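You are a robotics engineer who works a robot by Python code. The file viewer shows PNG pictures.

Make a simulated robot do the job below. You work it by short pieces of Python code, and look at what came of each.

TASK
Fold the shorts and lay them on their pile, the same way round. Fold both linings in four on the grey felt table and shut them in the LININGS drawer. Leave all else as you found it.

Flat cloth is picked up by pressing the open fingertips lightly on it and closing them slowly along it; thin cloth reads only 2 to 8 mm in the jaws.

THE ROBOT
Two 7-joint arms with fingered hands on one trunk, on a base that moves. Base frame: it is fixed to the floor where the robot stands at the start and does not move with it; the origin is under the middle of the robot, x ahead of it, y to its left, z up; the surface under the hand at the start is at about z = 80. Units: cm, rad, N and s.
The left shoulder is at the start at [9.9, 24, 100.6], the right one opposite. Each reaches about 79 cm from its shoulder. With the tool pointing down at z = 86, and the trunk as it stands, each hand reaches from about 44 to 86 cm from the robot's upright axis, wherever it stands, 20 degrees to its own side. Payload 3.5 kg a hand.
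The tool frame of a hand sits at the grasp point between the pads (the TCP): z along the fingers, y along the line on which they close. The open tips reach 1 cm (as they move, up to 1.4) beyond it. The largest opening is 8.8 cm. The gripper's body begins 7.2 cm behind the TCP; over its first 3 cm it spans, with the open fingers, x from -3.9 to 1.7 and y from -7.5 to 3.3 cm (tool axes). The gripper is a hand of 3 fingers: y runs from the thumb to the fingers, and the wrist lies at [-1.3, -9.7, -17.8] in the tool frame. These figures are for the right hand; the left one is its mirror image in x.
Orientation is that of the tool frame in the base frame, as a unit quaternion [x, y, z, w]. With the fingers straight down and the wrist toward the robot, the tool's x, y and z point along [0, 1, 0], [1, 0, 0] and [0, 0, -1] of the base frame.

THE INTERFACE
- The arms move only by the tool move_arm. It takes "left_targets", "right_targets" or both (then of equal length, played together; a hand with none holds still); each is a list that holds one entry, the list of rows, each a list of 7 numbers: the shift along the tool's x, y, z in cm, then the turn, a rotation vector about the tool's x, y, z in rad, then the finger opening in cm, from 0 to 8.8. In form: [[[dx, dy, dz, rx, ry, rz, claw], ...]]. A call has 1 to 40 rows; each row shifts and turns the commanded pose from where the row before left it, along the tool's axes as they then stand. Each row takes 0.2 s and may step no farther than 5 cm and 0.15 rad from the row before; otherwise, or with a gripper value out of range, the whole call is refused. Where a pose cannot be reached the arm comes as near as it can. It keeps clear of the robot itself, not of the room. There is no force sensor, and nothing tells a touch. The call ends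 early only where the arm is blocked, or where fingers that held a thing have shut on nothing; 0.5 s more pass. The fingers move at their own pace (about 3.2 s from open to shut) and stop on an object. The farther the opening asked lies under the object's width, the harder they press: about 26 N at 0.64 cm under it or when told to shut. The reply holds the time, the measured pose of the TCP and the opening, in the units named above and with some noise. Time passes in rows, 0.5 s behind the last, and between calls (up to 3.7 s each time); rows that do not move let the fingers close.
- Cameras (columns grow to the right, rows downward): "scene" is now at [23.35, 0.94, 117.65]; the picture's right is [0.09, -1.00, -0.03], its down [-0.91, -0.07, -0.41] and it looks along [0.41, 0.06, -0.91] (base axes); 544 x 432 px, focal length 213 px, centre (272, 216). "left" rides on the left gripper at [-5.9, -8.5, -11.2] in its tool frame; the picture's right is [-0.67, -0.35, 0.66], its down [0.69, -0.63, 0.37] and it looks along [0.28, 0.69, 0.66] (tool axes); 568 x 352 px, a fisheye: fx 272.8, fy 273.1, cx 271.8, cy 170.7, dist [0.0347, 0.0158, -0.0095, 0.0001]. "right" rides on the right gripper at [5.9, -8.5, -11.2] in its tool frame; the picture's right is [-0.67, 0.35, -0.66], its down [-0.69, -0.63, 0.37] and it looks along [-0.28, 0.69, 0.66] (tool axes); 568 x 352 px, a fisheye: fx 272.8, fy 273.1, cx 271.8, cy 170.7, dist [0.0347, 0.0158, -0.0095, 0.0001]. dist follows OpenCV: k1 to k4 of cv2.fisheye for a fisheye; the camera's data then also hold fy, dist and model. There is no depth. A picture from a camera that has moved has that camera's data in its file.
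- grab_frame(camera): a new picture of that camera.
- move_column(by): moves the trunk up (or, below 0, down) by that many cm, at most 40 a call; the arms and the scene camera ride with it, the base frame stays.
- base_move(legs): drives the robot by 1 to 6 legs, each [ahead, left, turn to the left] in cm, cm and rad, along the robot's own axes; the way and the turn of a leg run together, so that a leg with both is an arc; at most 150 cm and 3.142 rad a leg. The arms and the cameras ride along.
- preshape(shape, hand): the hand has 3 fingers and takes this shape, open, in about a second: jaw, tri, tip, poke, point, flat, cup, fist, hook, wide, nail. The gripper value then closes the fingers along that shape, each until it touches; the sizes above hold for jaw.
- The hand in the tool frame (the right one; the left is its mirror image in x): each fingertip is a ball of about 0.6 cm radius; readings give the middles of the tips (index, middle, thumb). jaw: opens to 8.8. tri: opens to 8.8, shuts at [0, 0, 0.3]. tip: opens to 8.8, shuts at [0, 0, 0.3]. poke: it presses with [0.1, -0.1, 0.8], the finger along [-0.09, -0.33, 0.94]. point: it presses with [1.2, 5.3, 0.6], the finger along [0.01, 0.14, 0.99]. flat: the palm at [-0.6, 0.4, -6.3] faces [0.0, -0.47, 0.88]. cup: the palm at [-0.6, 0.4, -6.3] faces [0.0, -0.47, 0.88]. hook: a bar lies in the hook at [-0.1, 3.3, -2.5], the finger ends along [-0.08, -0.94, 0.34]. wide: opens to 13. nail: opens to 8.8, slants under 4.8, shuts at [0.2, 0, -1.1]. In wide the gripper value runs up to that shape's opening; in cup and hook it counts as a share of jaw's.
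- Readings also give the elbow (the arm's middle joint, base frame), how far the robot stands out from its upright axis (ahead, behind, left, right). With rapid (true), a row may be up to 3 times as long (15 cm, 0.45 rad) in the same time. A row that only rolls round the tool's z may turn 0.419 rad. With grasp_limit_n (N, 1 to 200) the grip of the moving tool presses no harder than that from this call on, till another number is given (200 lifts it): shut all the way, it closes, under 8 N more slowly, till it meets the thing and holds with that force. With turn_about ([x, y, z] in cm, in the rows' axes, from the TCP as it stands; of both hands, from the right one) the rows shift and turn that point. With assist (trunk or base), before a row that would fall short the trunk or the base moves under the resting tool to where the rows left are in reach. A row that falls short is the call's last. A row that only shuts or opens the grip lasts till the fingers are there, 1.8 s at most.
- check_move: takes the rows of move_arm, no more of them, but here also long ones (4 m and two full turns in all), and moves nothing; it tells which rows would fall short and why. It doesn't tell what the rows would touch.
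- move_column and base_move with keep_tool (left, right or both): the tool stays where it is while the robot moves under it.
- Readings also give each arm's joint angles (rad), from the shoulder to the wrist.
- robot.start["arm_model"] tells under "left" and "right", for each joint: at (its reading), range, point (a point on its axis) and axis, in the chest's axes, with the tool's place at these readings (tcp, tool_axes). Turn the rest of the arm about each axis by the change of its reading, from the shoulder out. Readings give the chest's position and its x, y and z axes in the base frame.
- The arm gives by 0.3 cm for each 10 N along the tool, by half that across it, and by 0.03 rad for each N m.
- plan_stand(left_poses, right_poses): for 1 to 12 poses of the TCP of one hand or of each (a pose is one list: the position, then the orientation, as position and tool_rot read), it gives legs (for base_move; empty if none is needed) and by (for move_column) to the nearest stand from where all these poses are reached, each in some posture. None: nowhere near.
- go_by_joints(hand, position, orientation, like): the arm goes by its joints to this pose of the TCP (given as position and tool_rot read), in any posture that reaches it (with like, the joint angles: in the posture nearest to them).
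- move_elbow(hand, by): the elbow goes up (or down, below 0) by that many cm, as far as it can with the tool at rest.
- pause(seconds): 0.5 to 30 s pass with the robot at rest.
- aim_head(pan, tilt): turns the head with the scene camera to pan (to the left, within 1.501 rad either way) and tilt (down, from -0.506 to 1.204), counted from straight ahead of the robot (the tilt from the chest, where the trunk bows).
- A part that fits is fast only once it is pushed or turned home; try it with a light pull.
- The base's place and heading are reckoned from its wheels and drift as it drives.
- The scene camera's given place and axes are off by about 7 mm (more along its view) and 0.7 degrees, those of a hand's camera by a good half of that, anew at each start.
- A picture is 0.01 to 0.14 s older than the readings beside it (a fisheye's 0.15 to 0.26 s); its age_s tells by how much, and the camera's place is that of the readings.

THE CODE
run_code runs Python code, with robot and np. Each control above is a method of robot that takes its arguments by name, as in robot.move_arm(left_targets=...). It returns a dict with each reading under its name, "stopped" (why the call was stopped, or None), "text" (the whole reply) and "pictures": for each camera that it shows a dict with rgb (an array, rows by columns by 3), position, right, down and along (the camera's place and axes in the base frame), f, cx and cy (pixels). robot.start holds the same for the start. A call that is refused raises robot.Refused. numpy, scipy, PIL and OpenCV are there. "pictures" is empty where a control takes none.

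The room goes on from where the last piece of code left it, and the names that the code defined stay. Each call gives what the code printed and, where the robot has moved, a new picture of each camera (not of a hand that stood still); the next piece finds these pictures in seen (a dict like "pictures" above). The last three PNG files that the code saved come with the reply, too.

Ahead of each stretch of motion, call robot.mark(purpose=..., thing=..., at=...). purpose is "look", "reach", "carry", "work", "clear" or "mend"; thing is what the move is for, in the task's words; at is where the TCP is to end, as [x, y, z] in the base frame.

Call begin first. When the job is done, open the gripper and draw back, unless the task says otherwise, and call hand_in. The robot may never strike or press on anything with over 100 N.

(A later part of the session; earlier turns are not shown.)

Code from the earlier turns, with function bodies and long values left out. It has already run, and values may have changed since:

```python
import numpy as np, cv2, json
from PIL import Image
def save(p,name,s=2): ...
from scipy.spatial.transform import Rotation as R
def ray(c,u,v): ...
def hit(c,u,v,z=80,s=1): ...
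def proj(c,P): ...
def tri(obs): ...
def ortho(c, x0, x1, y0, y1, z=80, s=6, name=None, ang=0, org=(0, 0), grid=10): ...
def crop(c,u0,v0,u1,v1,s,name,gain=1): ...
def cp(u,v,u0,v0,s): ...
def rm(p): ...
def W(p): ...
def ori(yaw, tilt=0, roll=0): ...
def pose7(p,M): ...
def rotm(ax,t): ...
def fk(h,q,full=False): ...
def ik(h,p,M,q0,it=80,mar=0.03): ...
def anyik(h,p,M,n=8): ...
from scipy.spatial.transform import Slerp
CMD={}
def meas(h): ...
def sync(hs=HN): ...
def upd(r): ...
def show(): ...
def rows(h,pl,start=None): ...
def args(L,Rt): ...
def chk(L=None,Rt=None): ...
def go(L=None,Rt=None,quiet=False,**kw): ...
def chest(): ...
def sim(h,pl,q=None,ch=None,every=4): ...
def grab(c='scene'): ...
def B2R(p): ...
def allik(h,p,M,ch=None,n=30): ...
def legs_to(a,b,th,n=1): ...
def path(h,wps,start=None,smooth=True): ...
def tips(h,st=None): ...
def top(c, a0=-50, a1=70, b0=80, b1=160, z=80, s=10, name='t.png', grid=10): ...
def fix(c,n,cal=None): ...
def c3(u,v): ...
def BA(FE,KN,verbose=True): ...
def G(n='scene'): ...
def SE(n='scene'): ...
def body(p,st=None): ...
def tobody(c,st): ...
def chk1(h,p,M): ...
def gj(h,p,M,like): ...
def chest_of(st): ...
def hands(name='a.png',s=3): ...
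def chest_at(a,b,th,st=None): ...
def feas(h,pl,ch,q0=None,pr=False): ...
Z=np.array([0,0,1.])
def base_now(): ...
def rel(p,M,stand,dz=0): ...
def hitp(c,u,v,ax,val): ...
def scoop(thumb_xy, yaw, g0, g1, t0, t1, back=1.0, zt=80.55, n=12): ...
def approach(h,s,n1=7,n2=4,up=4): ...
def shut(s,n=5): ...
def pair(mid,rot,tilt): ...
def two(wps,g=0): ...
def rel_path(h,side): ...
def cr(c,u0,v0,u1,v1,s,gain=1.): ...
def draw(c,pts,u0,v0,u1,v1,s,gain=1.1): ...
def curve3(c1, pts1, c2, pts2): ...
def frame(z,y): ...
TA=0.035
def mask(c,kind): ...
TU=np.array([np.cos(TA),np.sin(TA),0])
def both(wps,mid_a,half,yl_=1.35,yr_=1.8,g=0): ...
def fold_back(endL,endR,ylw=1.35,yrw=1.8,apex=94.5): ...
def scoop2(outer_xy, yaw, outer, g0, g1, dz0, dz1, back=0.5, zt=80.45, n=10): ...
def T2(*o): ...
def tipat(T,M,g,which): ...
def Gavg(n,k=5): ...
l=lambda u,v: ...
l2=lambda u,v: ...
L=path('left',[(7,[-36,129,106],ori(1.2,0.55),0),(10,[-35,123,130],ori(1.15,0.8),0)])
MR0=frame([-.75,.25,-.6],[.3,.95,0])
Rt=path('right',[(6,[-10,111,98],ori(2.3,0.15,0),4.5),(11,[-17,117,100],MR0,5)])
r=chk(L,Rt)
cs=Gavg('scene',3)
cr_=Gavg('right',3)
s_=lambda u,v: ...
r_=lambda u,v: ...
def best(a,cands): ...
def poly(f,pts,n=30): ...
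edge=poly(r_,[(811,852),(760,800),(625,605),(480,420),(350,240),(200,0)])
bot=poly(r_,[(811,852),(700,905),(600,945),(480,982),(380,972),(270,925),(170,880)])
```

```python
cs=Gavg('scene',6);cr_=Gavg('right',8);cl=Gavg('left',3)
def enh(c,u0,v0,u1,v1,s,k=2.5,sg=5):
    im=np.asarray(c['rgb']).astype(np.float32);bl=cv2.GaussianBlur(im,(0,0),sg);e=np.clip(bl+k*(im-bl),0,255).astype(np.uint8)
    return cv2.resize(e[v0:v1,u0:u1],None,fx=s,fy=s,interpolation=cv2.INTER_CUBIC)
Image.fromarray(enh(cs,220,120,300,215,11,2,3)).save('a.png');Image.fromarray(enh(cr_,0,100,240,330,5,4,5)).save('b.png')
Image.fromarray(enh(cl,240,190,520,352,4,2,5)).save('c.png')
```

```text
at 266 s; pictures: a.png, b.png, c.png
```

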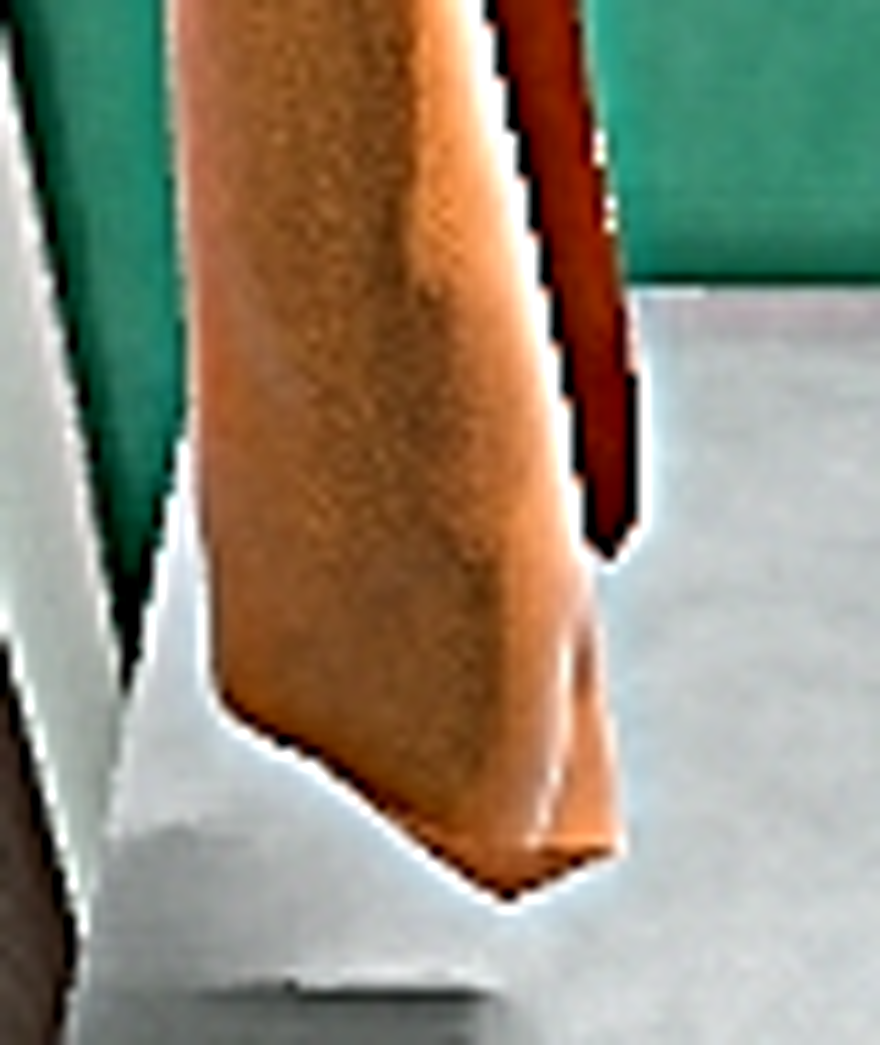

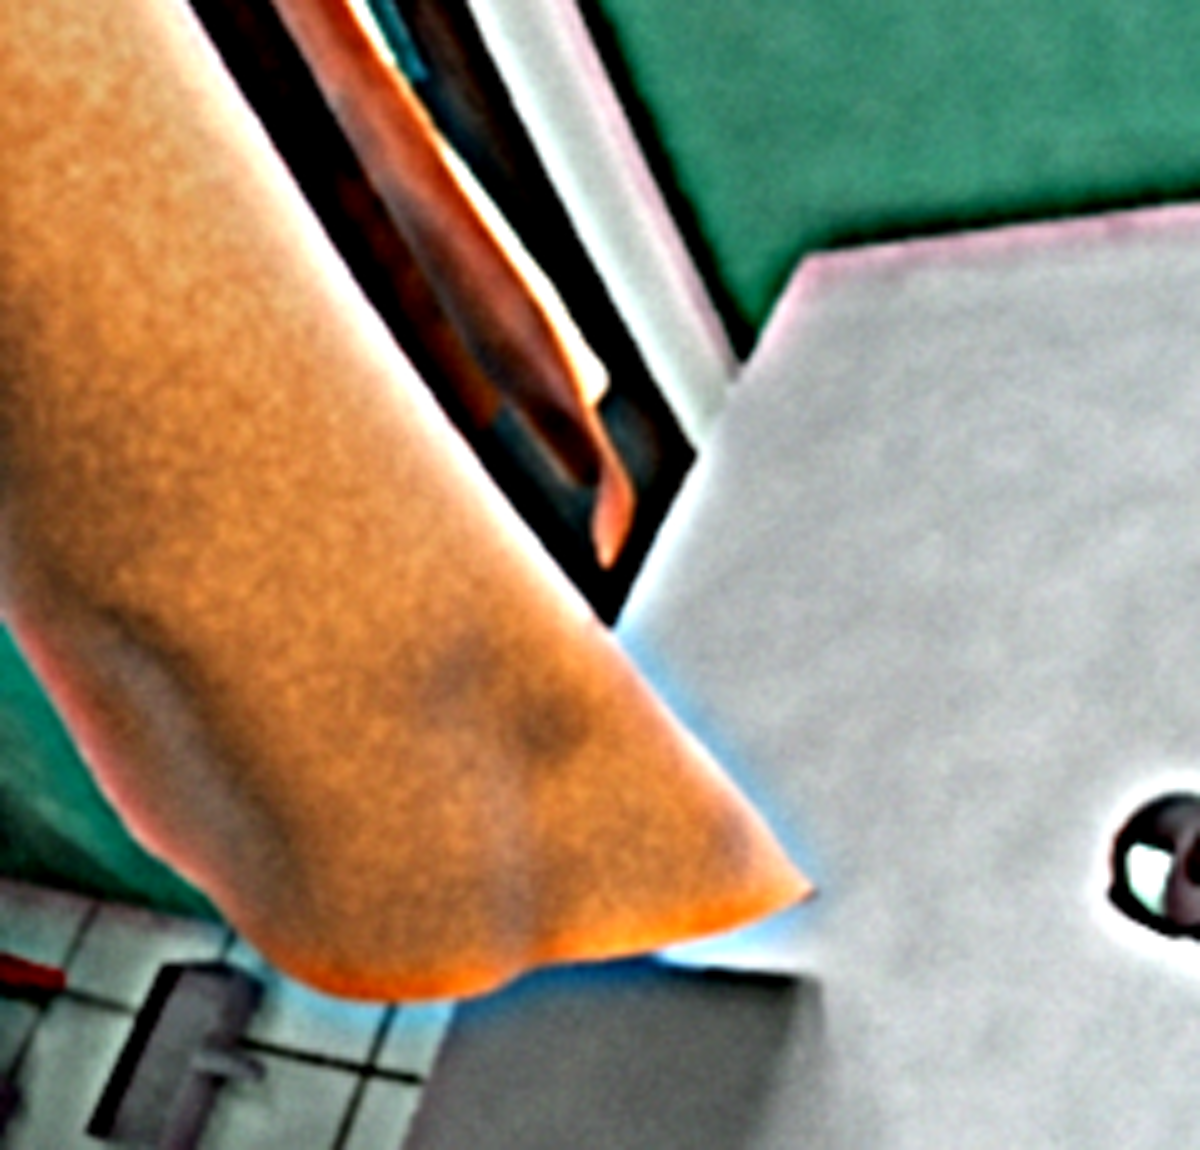

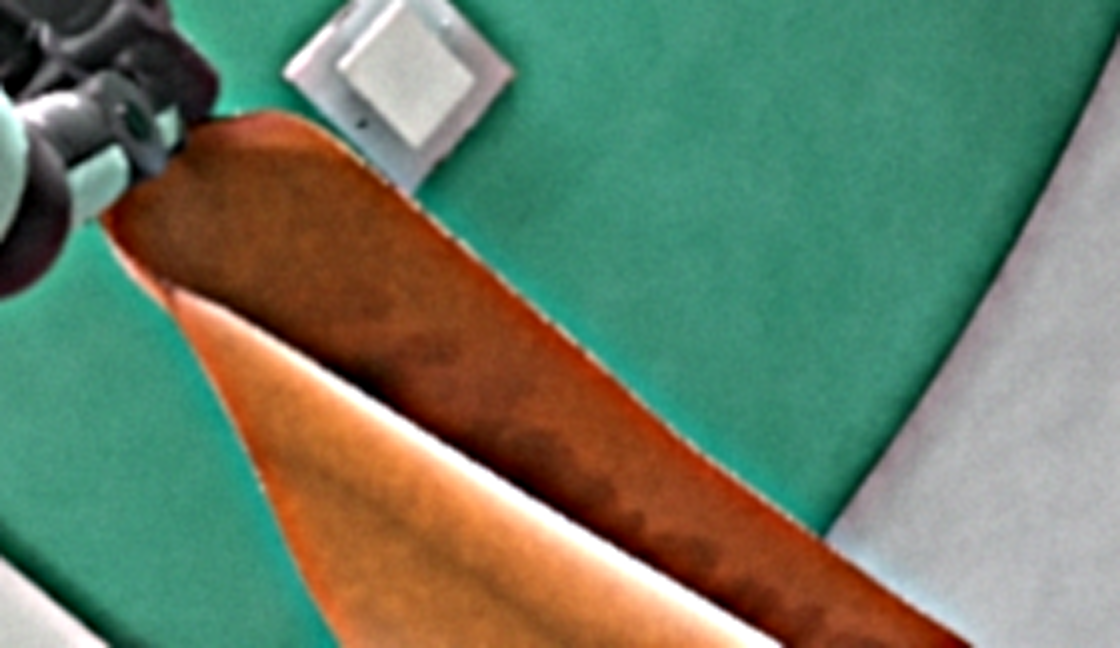

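```python
A=[];B=[];PS=[]
for i in range(3):
    a_=G('scene');b_=G('right');PS.append((a_,b_))
    A.append(cr(a_,250,100,290,205,10,1.3));B.append(cr(b_,60,90,170,290,5,1.3))
Image.fromarray(np.hstack(A)).save('a.png');Image.fromarray(np.hstack(B)).save('b.png')
```

```text
at 266 s; pictures: a.png, b.png
```

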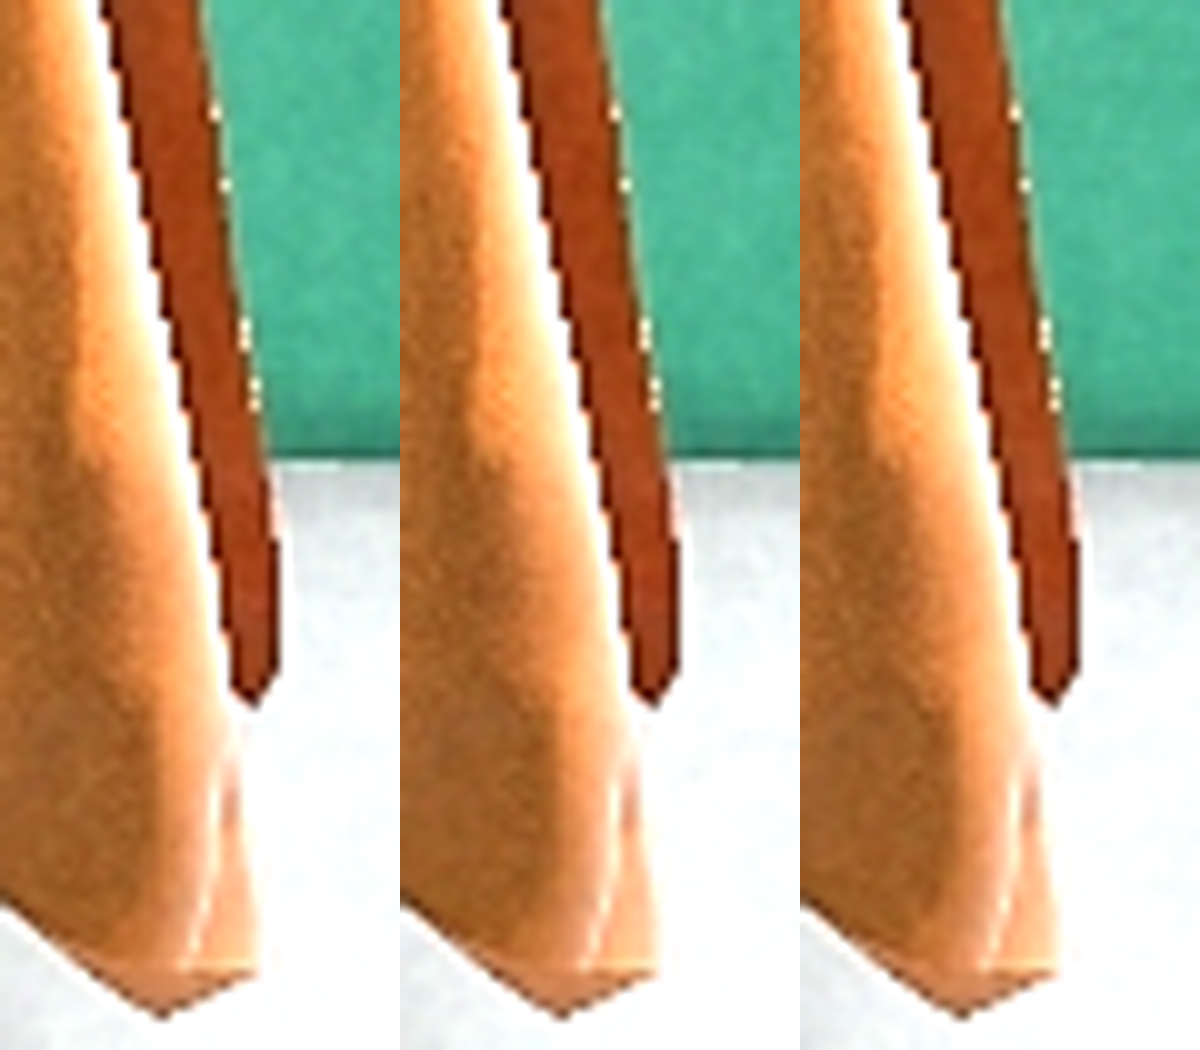

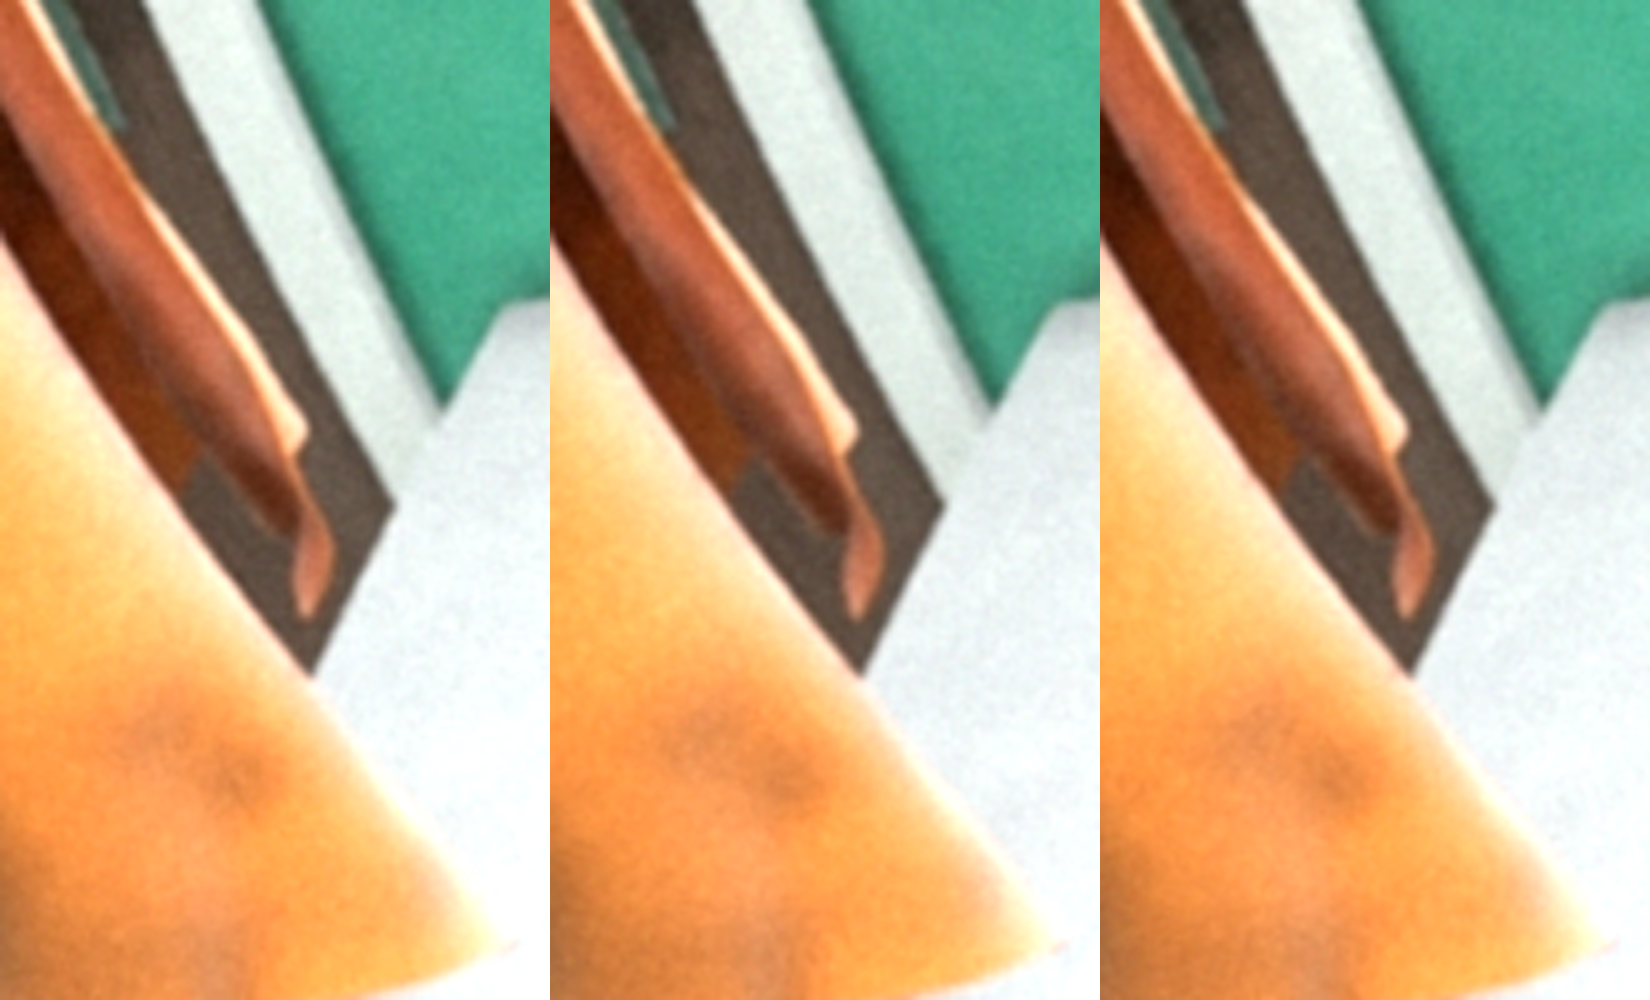

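```python
cs,cr_=PS[0]
s_=lambda u,v:(cs,*cp(u,v,250,100,10)); r_=lambda u,v:(cr_,*cp(u,v,60,90,5))
T2(s_(257,710),r_(305,622))
edge=poly(r_,[(305,622),(335,560),(325,510),(295,460),(250,350),(130,185),(20,0)])
for q in [(280,665),(280,600),(278,540),(258,400),(235,250),(215,110)]: print('side',best(s_(*q),edge))
T2(s_(260,973),r_(510,943))
bot=poly(lambda u,v:(cr_,*cp(u,v,0,100,5)),[(810,890),(700,940),(530,970),(400,1000),(300,975),(210,890),(140,845)])
for q in [(185,968),(120,965),(60,935),(5,900)]: print('bot',best(s_(*q),bot))
T2((cs,*cp(215,705,220,120,11)),(cr_,*cp(135,840,0,100,5)))
# planes of sight at z=99
for nm,c,f,pts in (('scene lobe',cs,s_,[(232,700),(222,600),(200,480)]),('right lobe',cr_,r_,[(310,680),(175,495),(0,235)])):
    for q in pts: print(nm,[hitp(*f(*q),2,z) for z in (97,99,101)])
```

```text
[-30.6 121.1  96.6] [array([0. , 0.2]), array([-0.1, -0.5])]
side (np.float64(0.0), array([-30.1, 122.2,  97.4]))
side (np.float64(0.1), array([-30.1, 122.5,  99.2]))
side (np.float64(0.0), array([-30.2, 122.9, 100.7]))
side (np.float64(0.30000000000000004), array([-30.7, 122.8, 104.8]))
side (np.float64(3.9714868845519447), array([-31.3, 123.2, 108.1]))
side (np.float64(26.83906471578788), array([-32.2, 124.8, 109.1]))
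[-30.4 120.2  87.4] [array([0.2, 0.4]), array([-0.6, -1.1])]
bot (np.float64(0.0), array([-32.1, 113.7,  94.5]))
bot (np.float64(0.0), array([-33.7, 113.2,  94.9]))
bot (np.float64(0.0), array([-35.1, 113.4,  95.8]))
bot (np.float64(0.0), array([-36.5, 113.9,  96.5]))
[-39.2 114.7  96.9] [array([0.5, 1.9]), array([-1.6, -5. ])]
scene lobe [array([-31.3, 121.1,  97. ]), array([-31.1, 118.7,  99. ]), array([-31. , 116.2, 101. ])]
scene lobe [array([-31.8, 125.4,  97. ]), array([-31.6, 122.7,  99. ]), array([-31.5, 120. , 101. ])]
scene lobe [array([-32.8, 131.1,  97. ]), array([-32.6, 128.1,  99. ]), array([-32.3, 125.1, 101. ])]
right lobe [array([-29.3, 119.4,  97. ]), array([-27.2, 117.7,  99. ]), array([-25.1, 115.9, 101. ])]
right lobe [array([-35.7, 124.4,  97. ]), array([-32.7, 122. ,  99. ]), array([-29.7, 119.5, 101. ])]
right lobe [array([-55. , 139.2,  97. ]), array([-49.3, 134.7,  99. ]), array([-43.6, 130.2, 101. ])]
at 266 s; pictures: none, as the robot has not moved
```

```python
MG=frame([-.74,.56,-.36],[.6,.8,0]);P=np.array([-31.6,123.6,98.9]);n_=MG[:,1];z_=MG[:,2]
pre=P-5.5*z_+1.35*n_
Rt=path('right',[(7,pre,MG,3.4)])
ins=path('right',[(4,P-.25*z_+1.35*n_,MG,3.4),(7,P-.25*z_-.3*n_,MG,0),(3,None,None,0)],start=Rt[-1])
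r=chk(None,Rt+ins);sim('right',Rt+ins)
if 'every row' in r['text']:
    robot.mark(purpose='reach',thing='orange lining',at=list(W(P)))
    go(None,Rt)
    cs=G('scene');cr_=G('right')
    Image.fromarray(draw(cs,[P,[-30.6,121.1,96.6]],240,110,340,205,10,1.2)).save('a.png');Image.fromarray(draw(cr_,[P,[-30.6,121.1,96.6]],100,80,380,330,4,1.2)).save('b.png')
```

```text
right_targets 21 maxstep 2.06 0.062
every row is in reach
right fingertips at the last pose, as now bent (base frame): [[19.6, 128.0, 99.4], [19.9, 127.6, 98.0], [14.4, 124.6, 98.9]]
right 3 [-23.  119.8 100.6] [ 0.97  0.89 -0.8   2.05  0.6  -1.23  2.64] err 0.0 elb [ 12.  91. 102.]
right 7 [-27.5 122.3 100.4] [ 0.99  0.64 -0.81  1.91  0.39 -1.37  2.81] err 0.0 elb [ 6. 93. 99.]
right 11 [-30.9 124.5  99. ] [ 1.04  0.54 -0.86  1.75  0.32 -1.3   2.82] err 0.0 elb [ 2. 94. 99.]
right 15 [-31.5 123.5  99. ] [ 1.03  0.52 -0.86  1.77  0.31 -1.35  2.83] err 0.01 elb [ 2. 94. 98.]
right 19 [-31.6 123.2  99. ] [ 1.03  0.52 -0.86  1.78  0.31 -1.36  2.83] err 0.0 elb [ 2. 94. 98.]
right 20 [-31.6 123.2  99. ] [ 1.03  0.52 -0.86  1.78  0.31 -1.36  2.83] err 0.0 elb [ 2. 94. 98.]
t 268.9 stopped None base [-29.   61.1] 1.617 out [64.0, 26.0, 40.0, 42.0] trunk [-21.6, 23.9] chest [-28.9  63.1 113.8]
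left [-35.15 122.96 130.01] cmd [-35. 123. 130.] z [ 0.29  0.65 -0.7 ] y [0.29 0.64 0.71] gap 0.23 q [1.559, 0.681, -0.45, 1.676, 1.084, -1.4, 1.005] elb [-62.7  96.4 115.6]
right [-26.73 121.6  100.9 ] cmd [-26.7  121.58 100.89] z [-0.74  0.56 -0.36] y [ 0.6  0.8 -0. ] gap 3.44 q [0.89, 0.59, -0.688, 1.969, 0.394, -1.398, 2.691] elb [ 5.2 91.5 96.3]
at 269 s; pictures: scene, right, a.png, b.png
```

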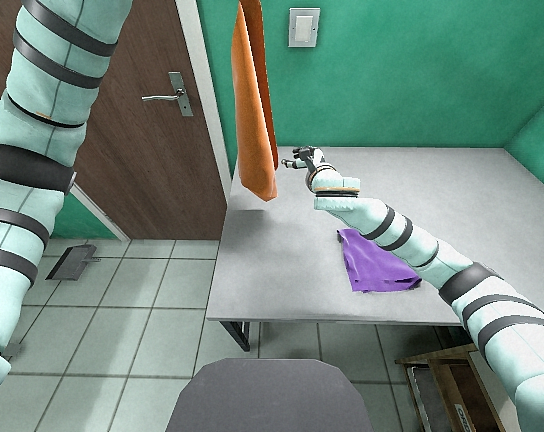

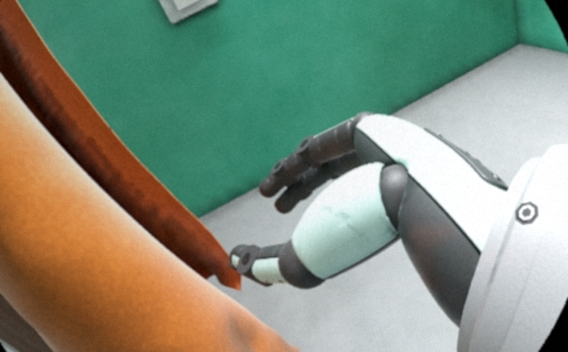

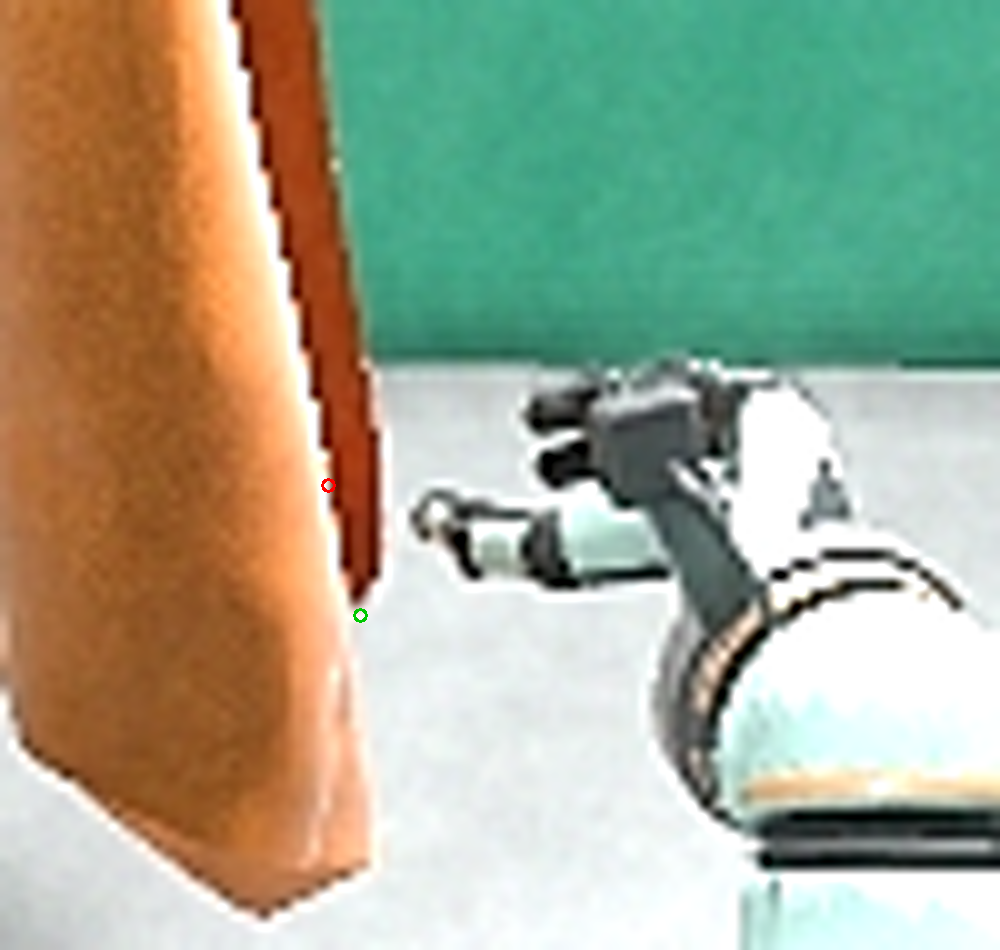

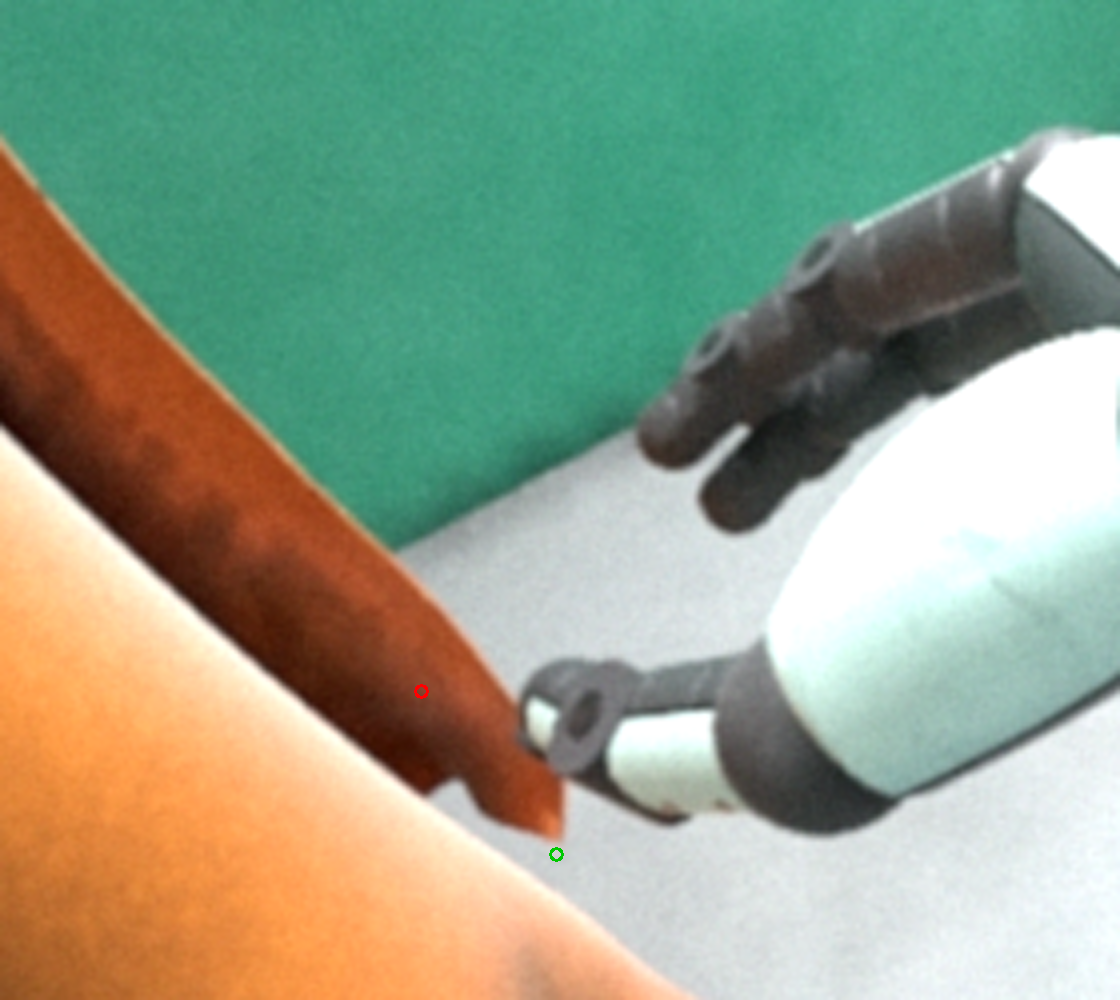

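```python
cr_old=PS[0][1]
T2((cs,*cp(355,603,240,110,10)),(cr_,*cp(560,842,100,80,4)))
T2((cr_old,*cp(305,622,60,90,5)),(cr_,*cp(560,842,100,80,4)))
P=np.array([-31.6,123.7,99.0])
ins=path('right',[(4,P-.25*z_+1.2*n_,MG,3.4),(7,P-.25*z_-.3*n_,MG,0),(3,None,None,0)])
r=chk(None,ins)
if 'every row' in r['text']:
    go(None,ins)
    cs=G('scene');cr_=G('right')
    Image.fromarray(cr(cs,230,110,330,205,10,1.2)).save('a.png');Image.fromarray(cr(cr_,100,80,380,330,4,1.2)).save('b.png')
```

```text
[-30.7 121.6  96.5] [array([0.3, 0.5]), array([-2. , -1.1])]
[-30.4 121.   96.8] [array([ 0.1, -1. ]), array([0.4, 1.3])]
right_targets 14 maxstep 1.71 0.0
every row is in reach
right fingertips at the last pose, as now bent (base frame): [[19.0, 127.7, 99.5], [19.3, 127.3, 98.2], [15.2, 125.1, 99.0]]
t 273.1 stopped None base [-29.   61.1] 1.617 out [64.0, 26.0, 40.0, 36.0] trunk [-21.6, 23.9] chest [-28.9  63.1 113.8]
left [-35.2  122.95 130.01] cmd [-35. 123. 130.] z [ 0.29  0.66 -0.7 ] y [0.29 0.63 0.72] gap 0.23 q [1.555, 0.682, -0.45, 1.681, 1.077, -1.395, 1.005] elb [-62.7  96.4 115.5]
right [-31.66 123.35  99.13] cmd [-31.6  123.32  99.09] z [-0.74  0.56 -0.36] y [ 0.6  0.8 -0. ] gap 0.0 q [0.888, 0.367, -0.654, 1.789, 0.251, -1.34, 2.58] elb [-0.9 91.5 93.8]
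at 273 s; pictures: scene, right, a.png, b.png
```

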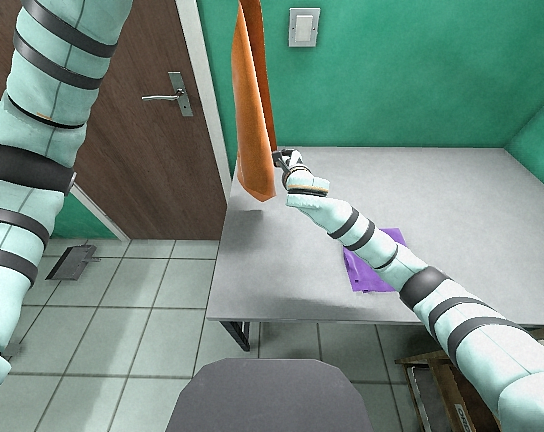

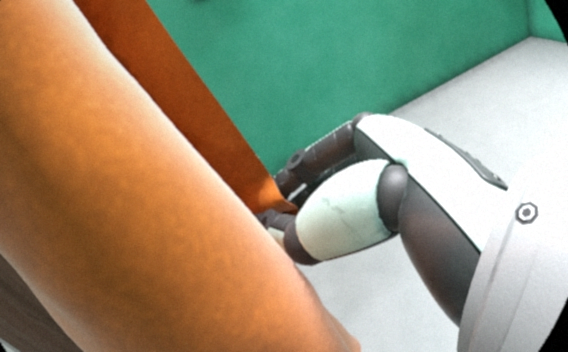

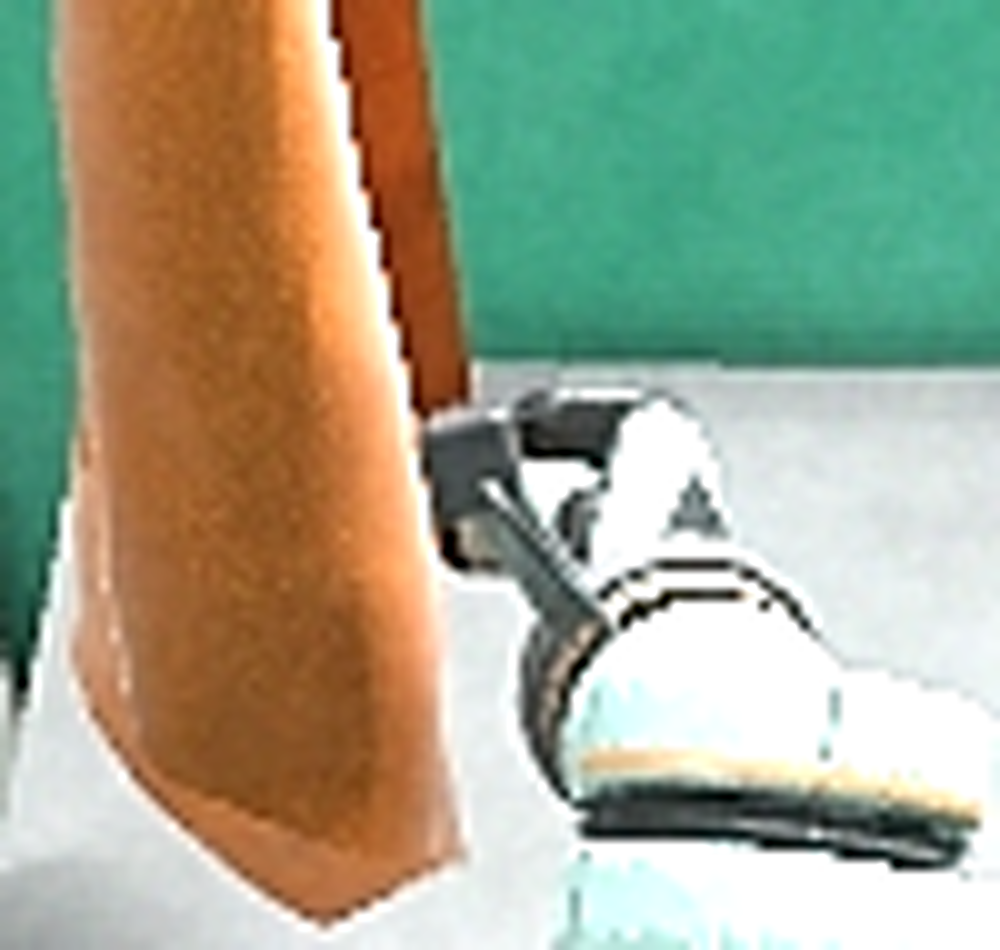

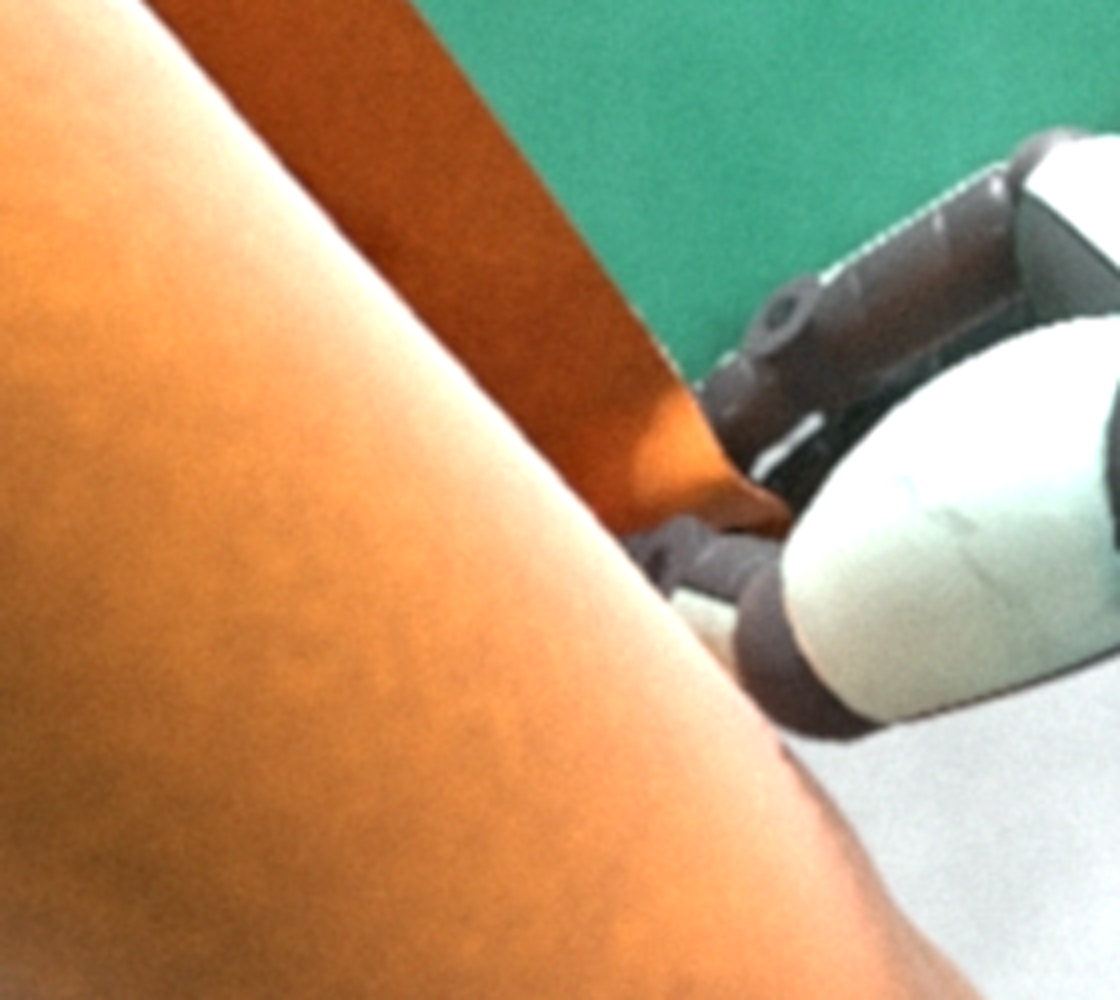

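```python
mid_a=-31.0
pL,ML0,_=CMD['left'];pR,MR0,_=CMD['right']
m0=(pL+pR)/2;d0=(pR-pL);D0=np.linalg.norm(d0);d0/=D0
m1=np.array([mid_a,110,118.0]);ML1=ori(1.35+TA,.4);MR1=ori(1.8+TA,.4)
N=16;L=[];Rt=[]
SL=Slerp([0,1],R.from_matrix([ML0,ML1]));SR=Slerp([0,1],R.from_matrix([MR0,MR1]))
for i in range(1,N+1):
    k=i/N;k=k*k*(3-2*k)*.6+k*.4
    om=np.arccos(d0@TU);d=(np.sin((1-k)*om)*d0+np.sin(k*om)*TU)/np.sin(om)
    D=D0+(30.0-D0)*min(1,3*k)
    m=m0+(m1-m0)*k+Z*4.5*np.sin(np.pi*k)
    L.append((m-d*D/2,SL(k).as_matrix(),0));Rt.append((m+d*D/2,SR(k).as_matrix(),0))
r=chk(L,Rt);sim('left',L);sim('right',Rt);print(D0)
if 'every row' in r['text']:
    robot.mark(purpose='work',thing='orange lining',at=list(W(m1)))
    go(L,Rt)
    cs=G('scene');save(cs,'s.png',2)
```

```text
left_targets 16 maxstep 2.2 0.037
right_targets 16 maxstep 2.59 0.111
every row is in reach
left fingertips at the last pose, as now bent (base frame): [[-0.5, 119.0, 118.0], [-1.8, 119.4, 118.0], [-1.1, 118.9, 118.3]]
right fingertips at the last pose, as now bent (base frame): [[26.5, 108.9, 118.0], [27.8, 108.2, 117.7], [26.9, 108.1, 117.9]]
left 3 [-38.7 120.3 131.9] [ 1.6   0.78 -0.42  1.71  1.26 -1.57  1.08] err 0.0 elb [-65.  95. 118.]
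left 7 [-43.3 116.1 130.8] [ 1.59  0.93 -0.4   1.84  1.51 -1.79  1.25] err 0.0 elb [-69.  93. 119.]
left 11 [-45.8 112.  124.1] [ 1.47  1.08 -0.42  2.07  1.64 -1.89  1.46] err 0.0 elb [-73.  90. 118.]
left 15 [-46.  109.5 118. ] [ 1.38  1.14 -0.48  2.24  1.65 -1.93  1.63] err 0.02 elb [-74.  89. 116.]
right 3 [-27.  120.9 103.7] [ 0.94  0.56 -0.6   1.98  0.56 -1.5   2.36] err 0.0 elb [ 4. 93. 97.]
right 7 [-21.  117.  110.8] [ 1.09  0.85 -0.5   2.16  1.06 -1.71  2.08] err 0.0 elb [ 10.  94. 105.]
right 11 [-17.1 113.1 115.7] [ 1.26  1.05 -0.47  2.22  1.45 -1.85  1.8 ] err 0.0 elb [ 14.  93. 112.]
right 15 [-16.  110.5 118. ] [ 1.4   1.12 -0.49  2.24  1.65 -1.95  1.66] err 0.02 elb [ 14.  93. 116.]
31.0986406139963
t 277.5 stopped None base [-29.   61.1] 1.617 out [52.0, 26.0, 52.0, 52.0] trunk [-21.6, 23.9] chest [-28.9  63.  113.9]
left [-46.12 109.37 117.99] cmd [-45.99 109.48 118.  ] z [ 0.07  0.38 -0.92] y [0.17 0.91 0.39] gap 0.21 q [1.389, 1.154, -0.487, 2.246, 1.658, -1.918, 1.634] elb [-74.7  88.4 116.7]
right [-16.03 110.5  118.03] cmd [-16.01 110.52 118.  ] z [-0.11  0.37 -0.92] y [-0.24  0.89  0.39] gap 0.0 q [1.407, 1.143, -0.503, 2.251, 1.656, -1.934, 1.667] elb [ 14.4  92.4 116.9]
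at 278 s; pictures: scene, right, left, s.png
```

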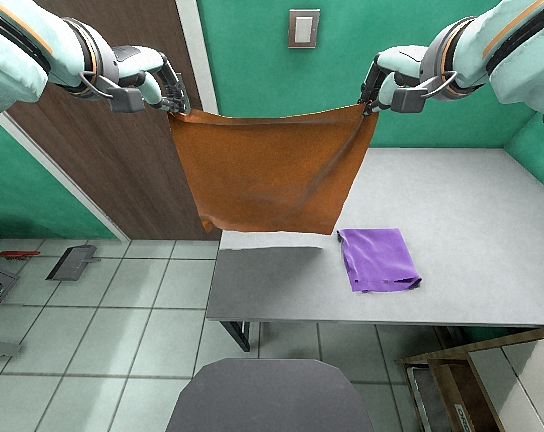

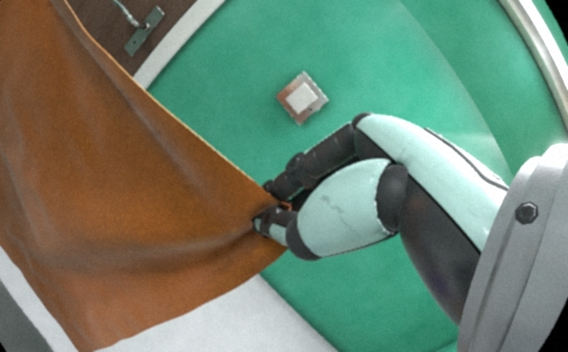

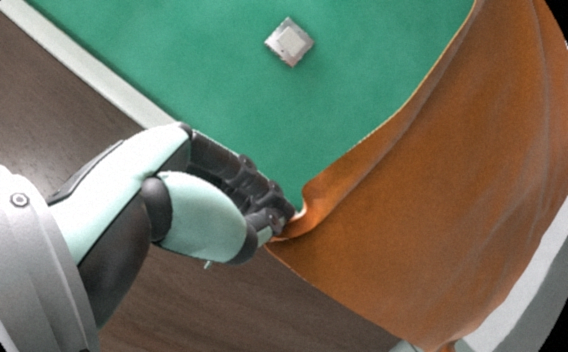

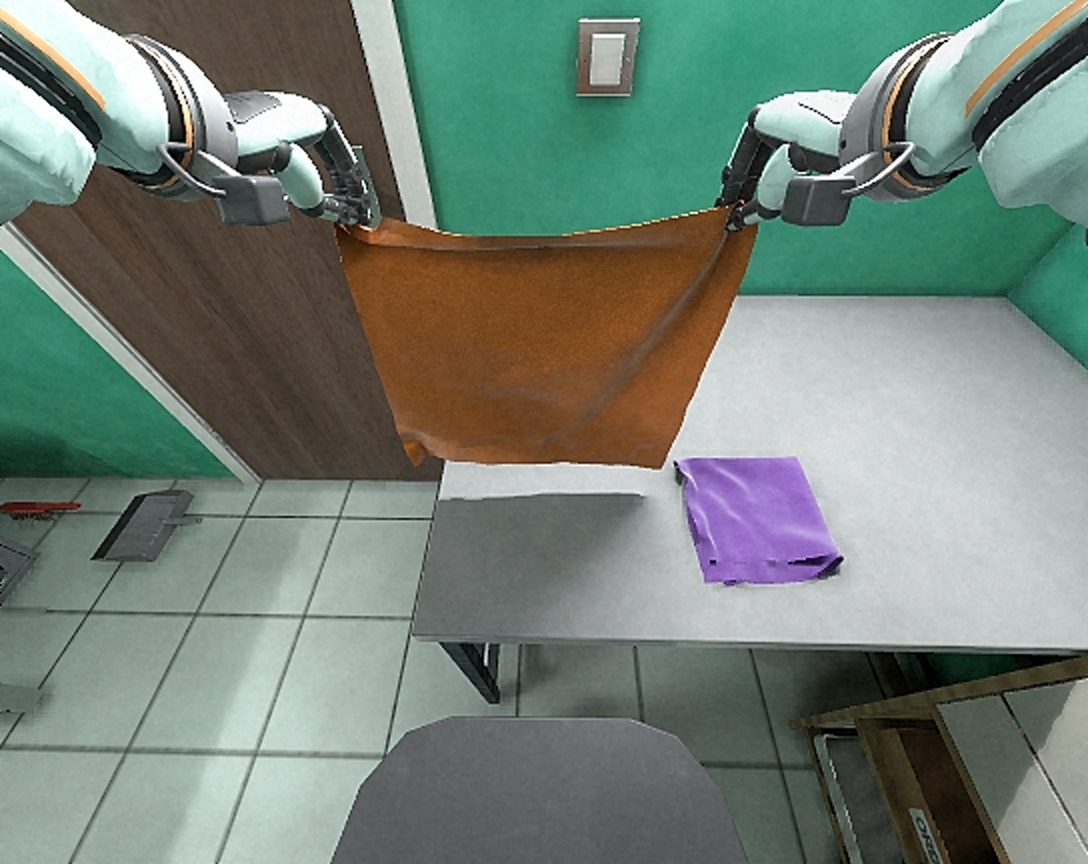

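```python
cs=G('scene');cl=G('left');cr_=G('right')
f=lambda u,v:((u+.5)/2-.5,(v+.5)/2-.5)
for nm,(u,v) in dict(tl=(335,226),tr=(757,226),topR=(720,208),topmid=(520,236),bl=(415,466),bl2=(398,432),br=(661,468),bm=(540,463),ml=(368,330),mr=(705,365)).items():
    print(nm,[hitp(cs,*f(u,v),1,b) for b in (108,110,112)])
Image.fromarray(cr(cs,180,195,260,250,12,1.2)).save('a.png')
Image.fromarray(cr(cl,200,150,400,300,5,1.3)).save('b.png')
Image.fromarray(cr(cr_,200,140,400,290,5,1.3)).save('c.png')
```

```text
tl [array([-46.8, 108. , 118.2]), array([-47.9, 110. , 117.2]), array([-49.1, 112. , 116.3])]
tr [array([-15.2, 108. , 118.9]), array([-14.3, 110. , 117.9]), array([-13.5, 112. , 117. ])]
topR [array([-18.2, 108. , 120.1]), array([-17.6, 110. , 119.2]), array([-16.9, 112. , 118.3])]
topmid [array([-32.5, 108. , 117.7]), array([-32.8, 110. , 116.7]), array([-33. , 112. , 115.7])]
bl [array([-48.7, 108. ,  85.3]), array([-49.9, 110. ,  82.3]), array([-51.2, 112. ,  79.2])]
bl2 [array([-49. , 108. ,  92.8]), array([-50.2, 110. ,  90.2]), array([-51.5, 112. ,  87.6])]
br [array([-15.7, 108. ,  87.4]), array([-14.9, 110. ,  84.5]), array([-14. , 112. ,  81.6])]
bm [array([-31.5, 108. ,  87.4]), array([-31.6, 110. ,  84.5]), array([-31.8, 112. ,  81.5])]
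ml [array([-47.5, 108. , 108.3]), array([-48.7, 110. , 106.7]), array([-49.9, 112. , 105.1])]
mr [array([-15.1, 108. , 105.4]), array([-14.2, 110. , 103.6]), array([-13.4, 112. , 101.8])]
at 279 s; pictures: a.png, b.png, c.png
```

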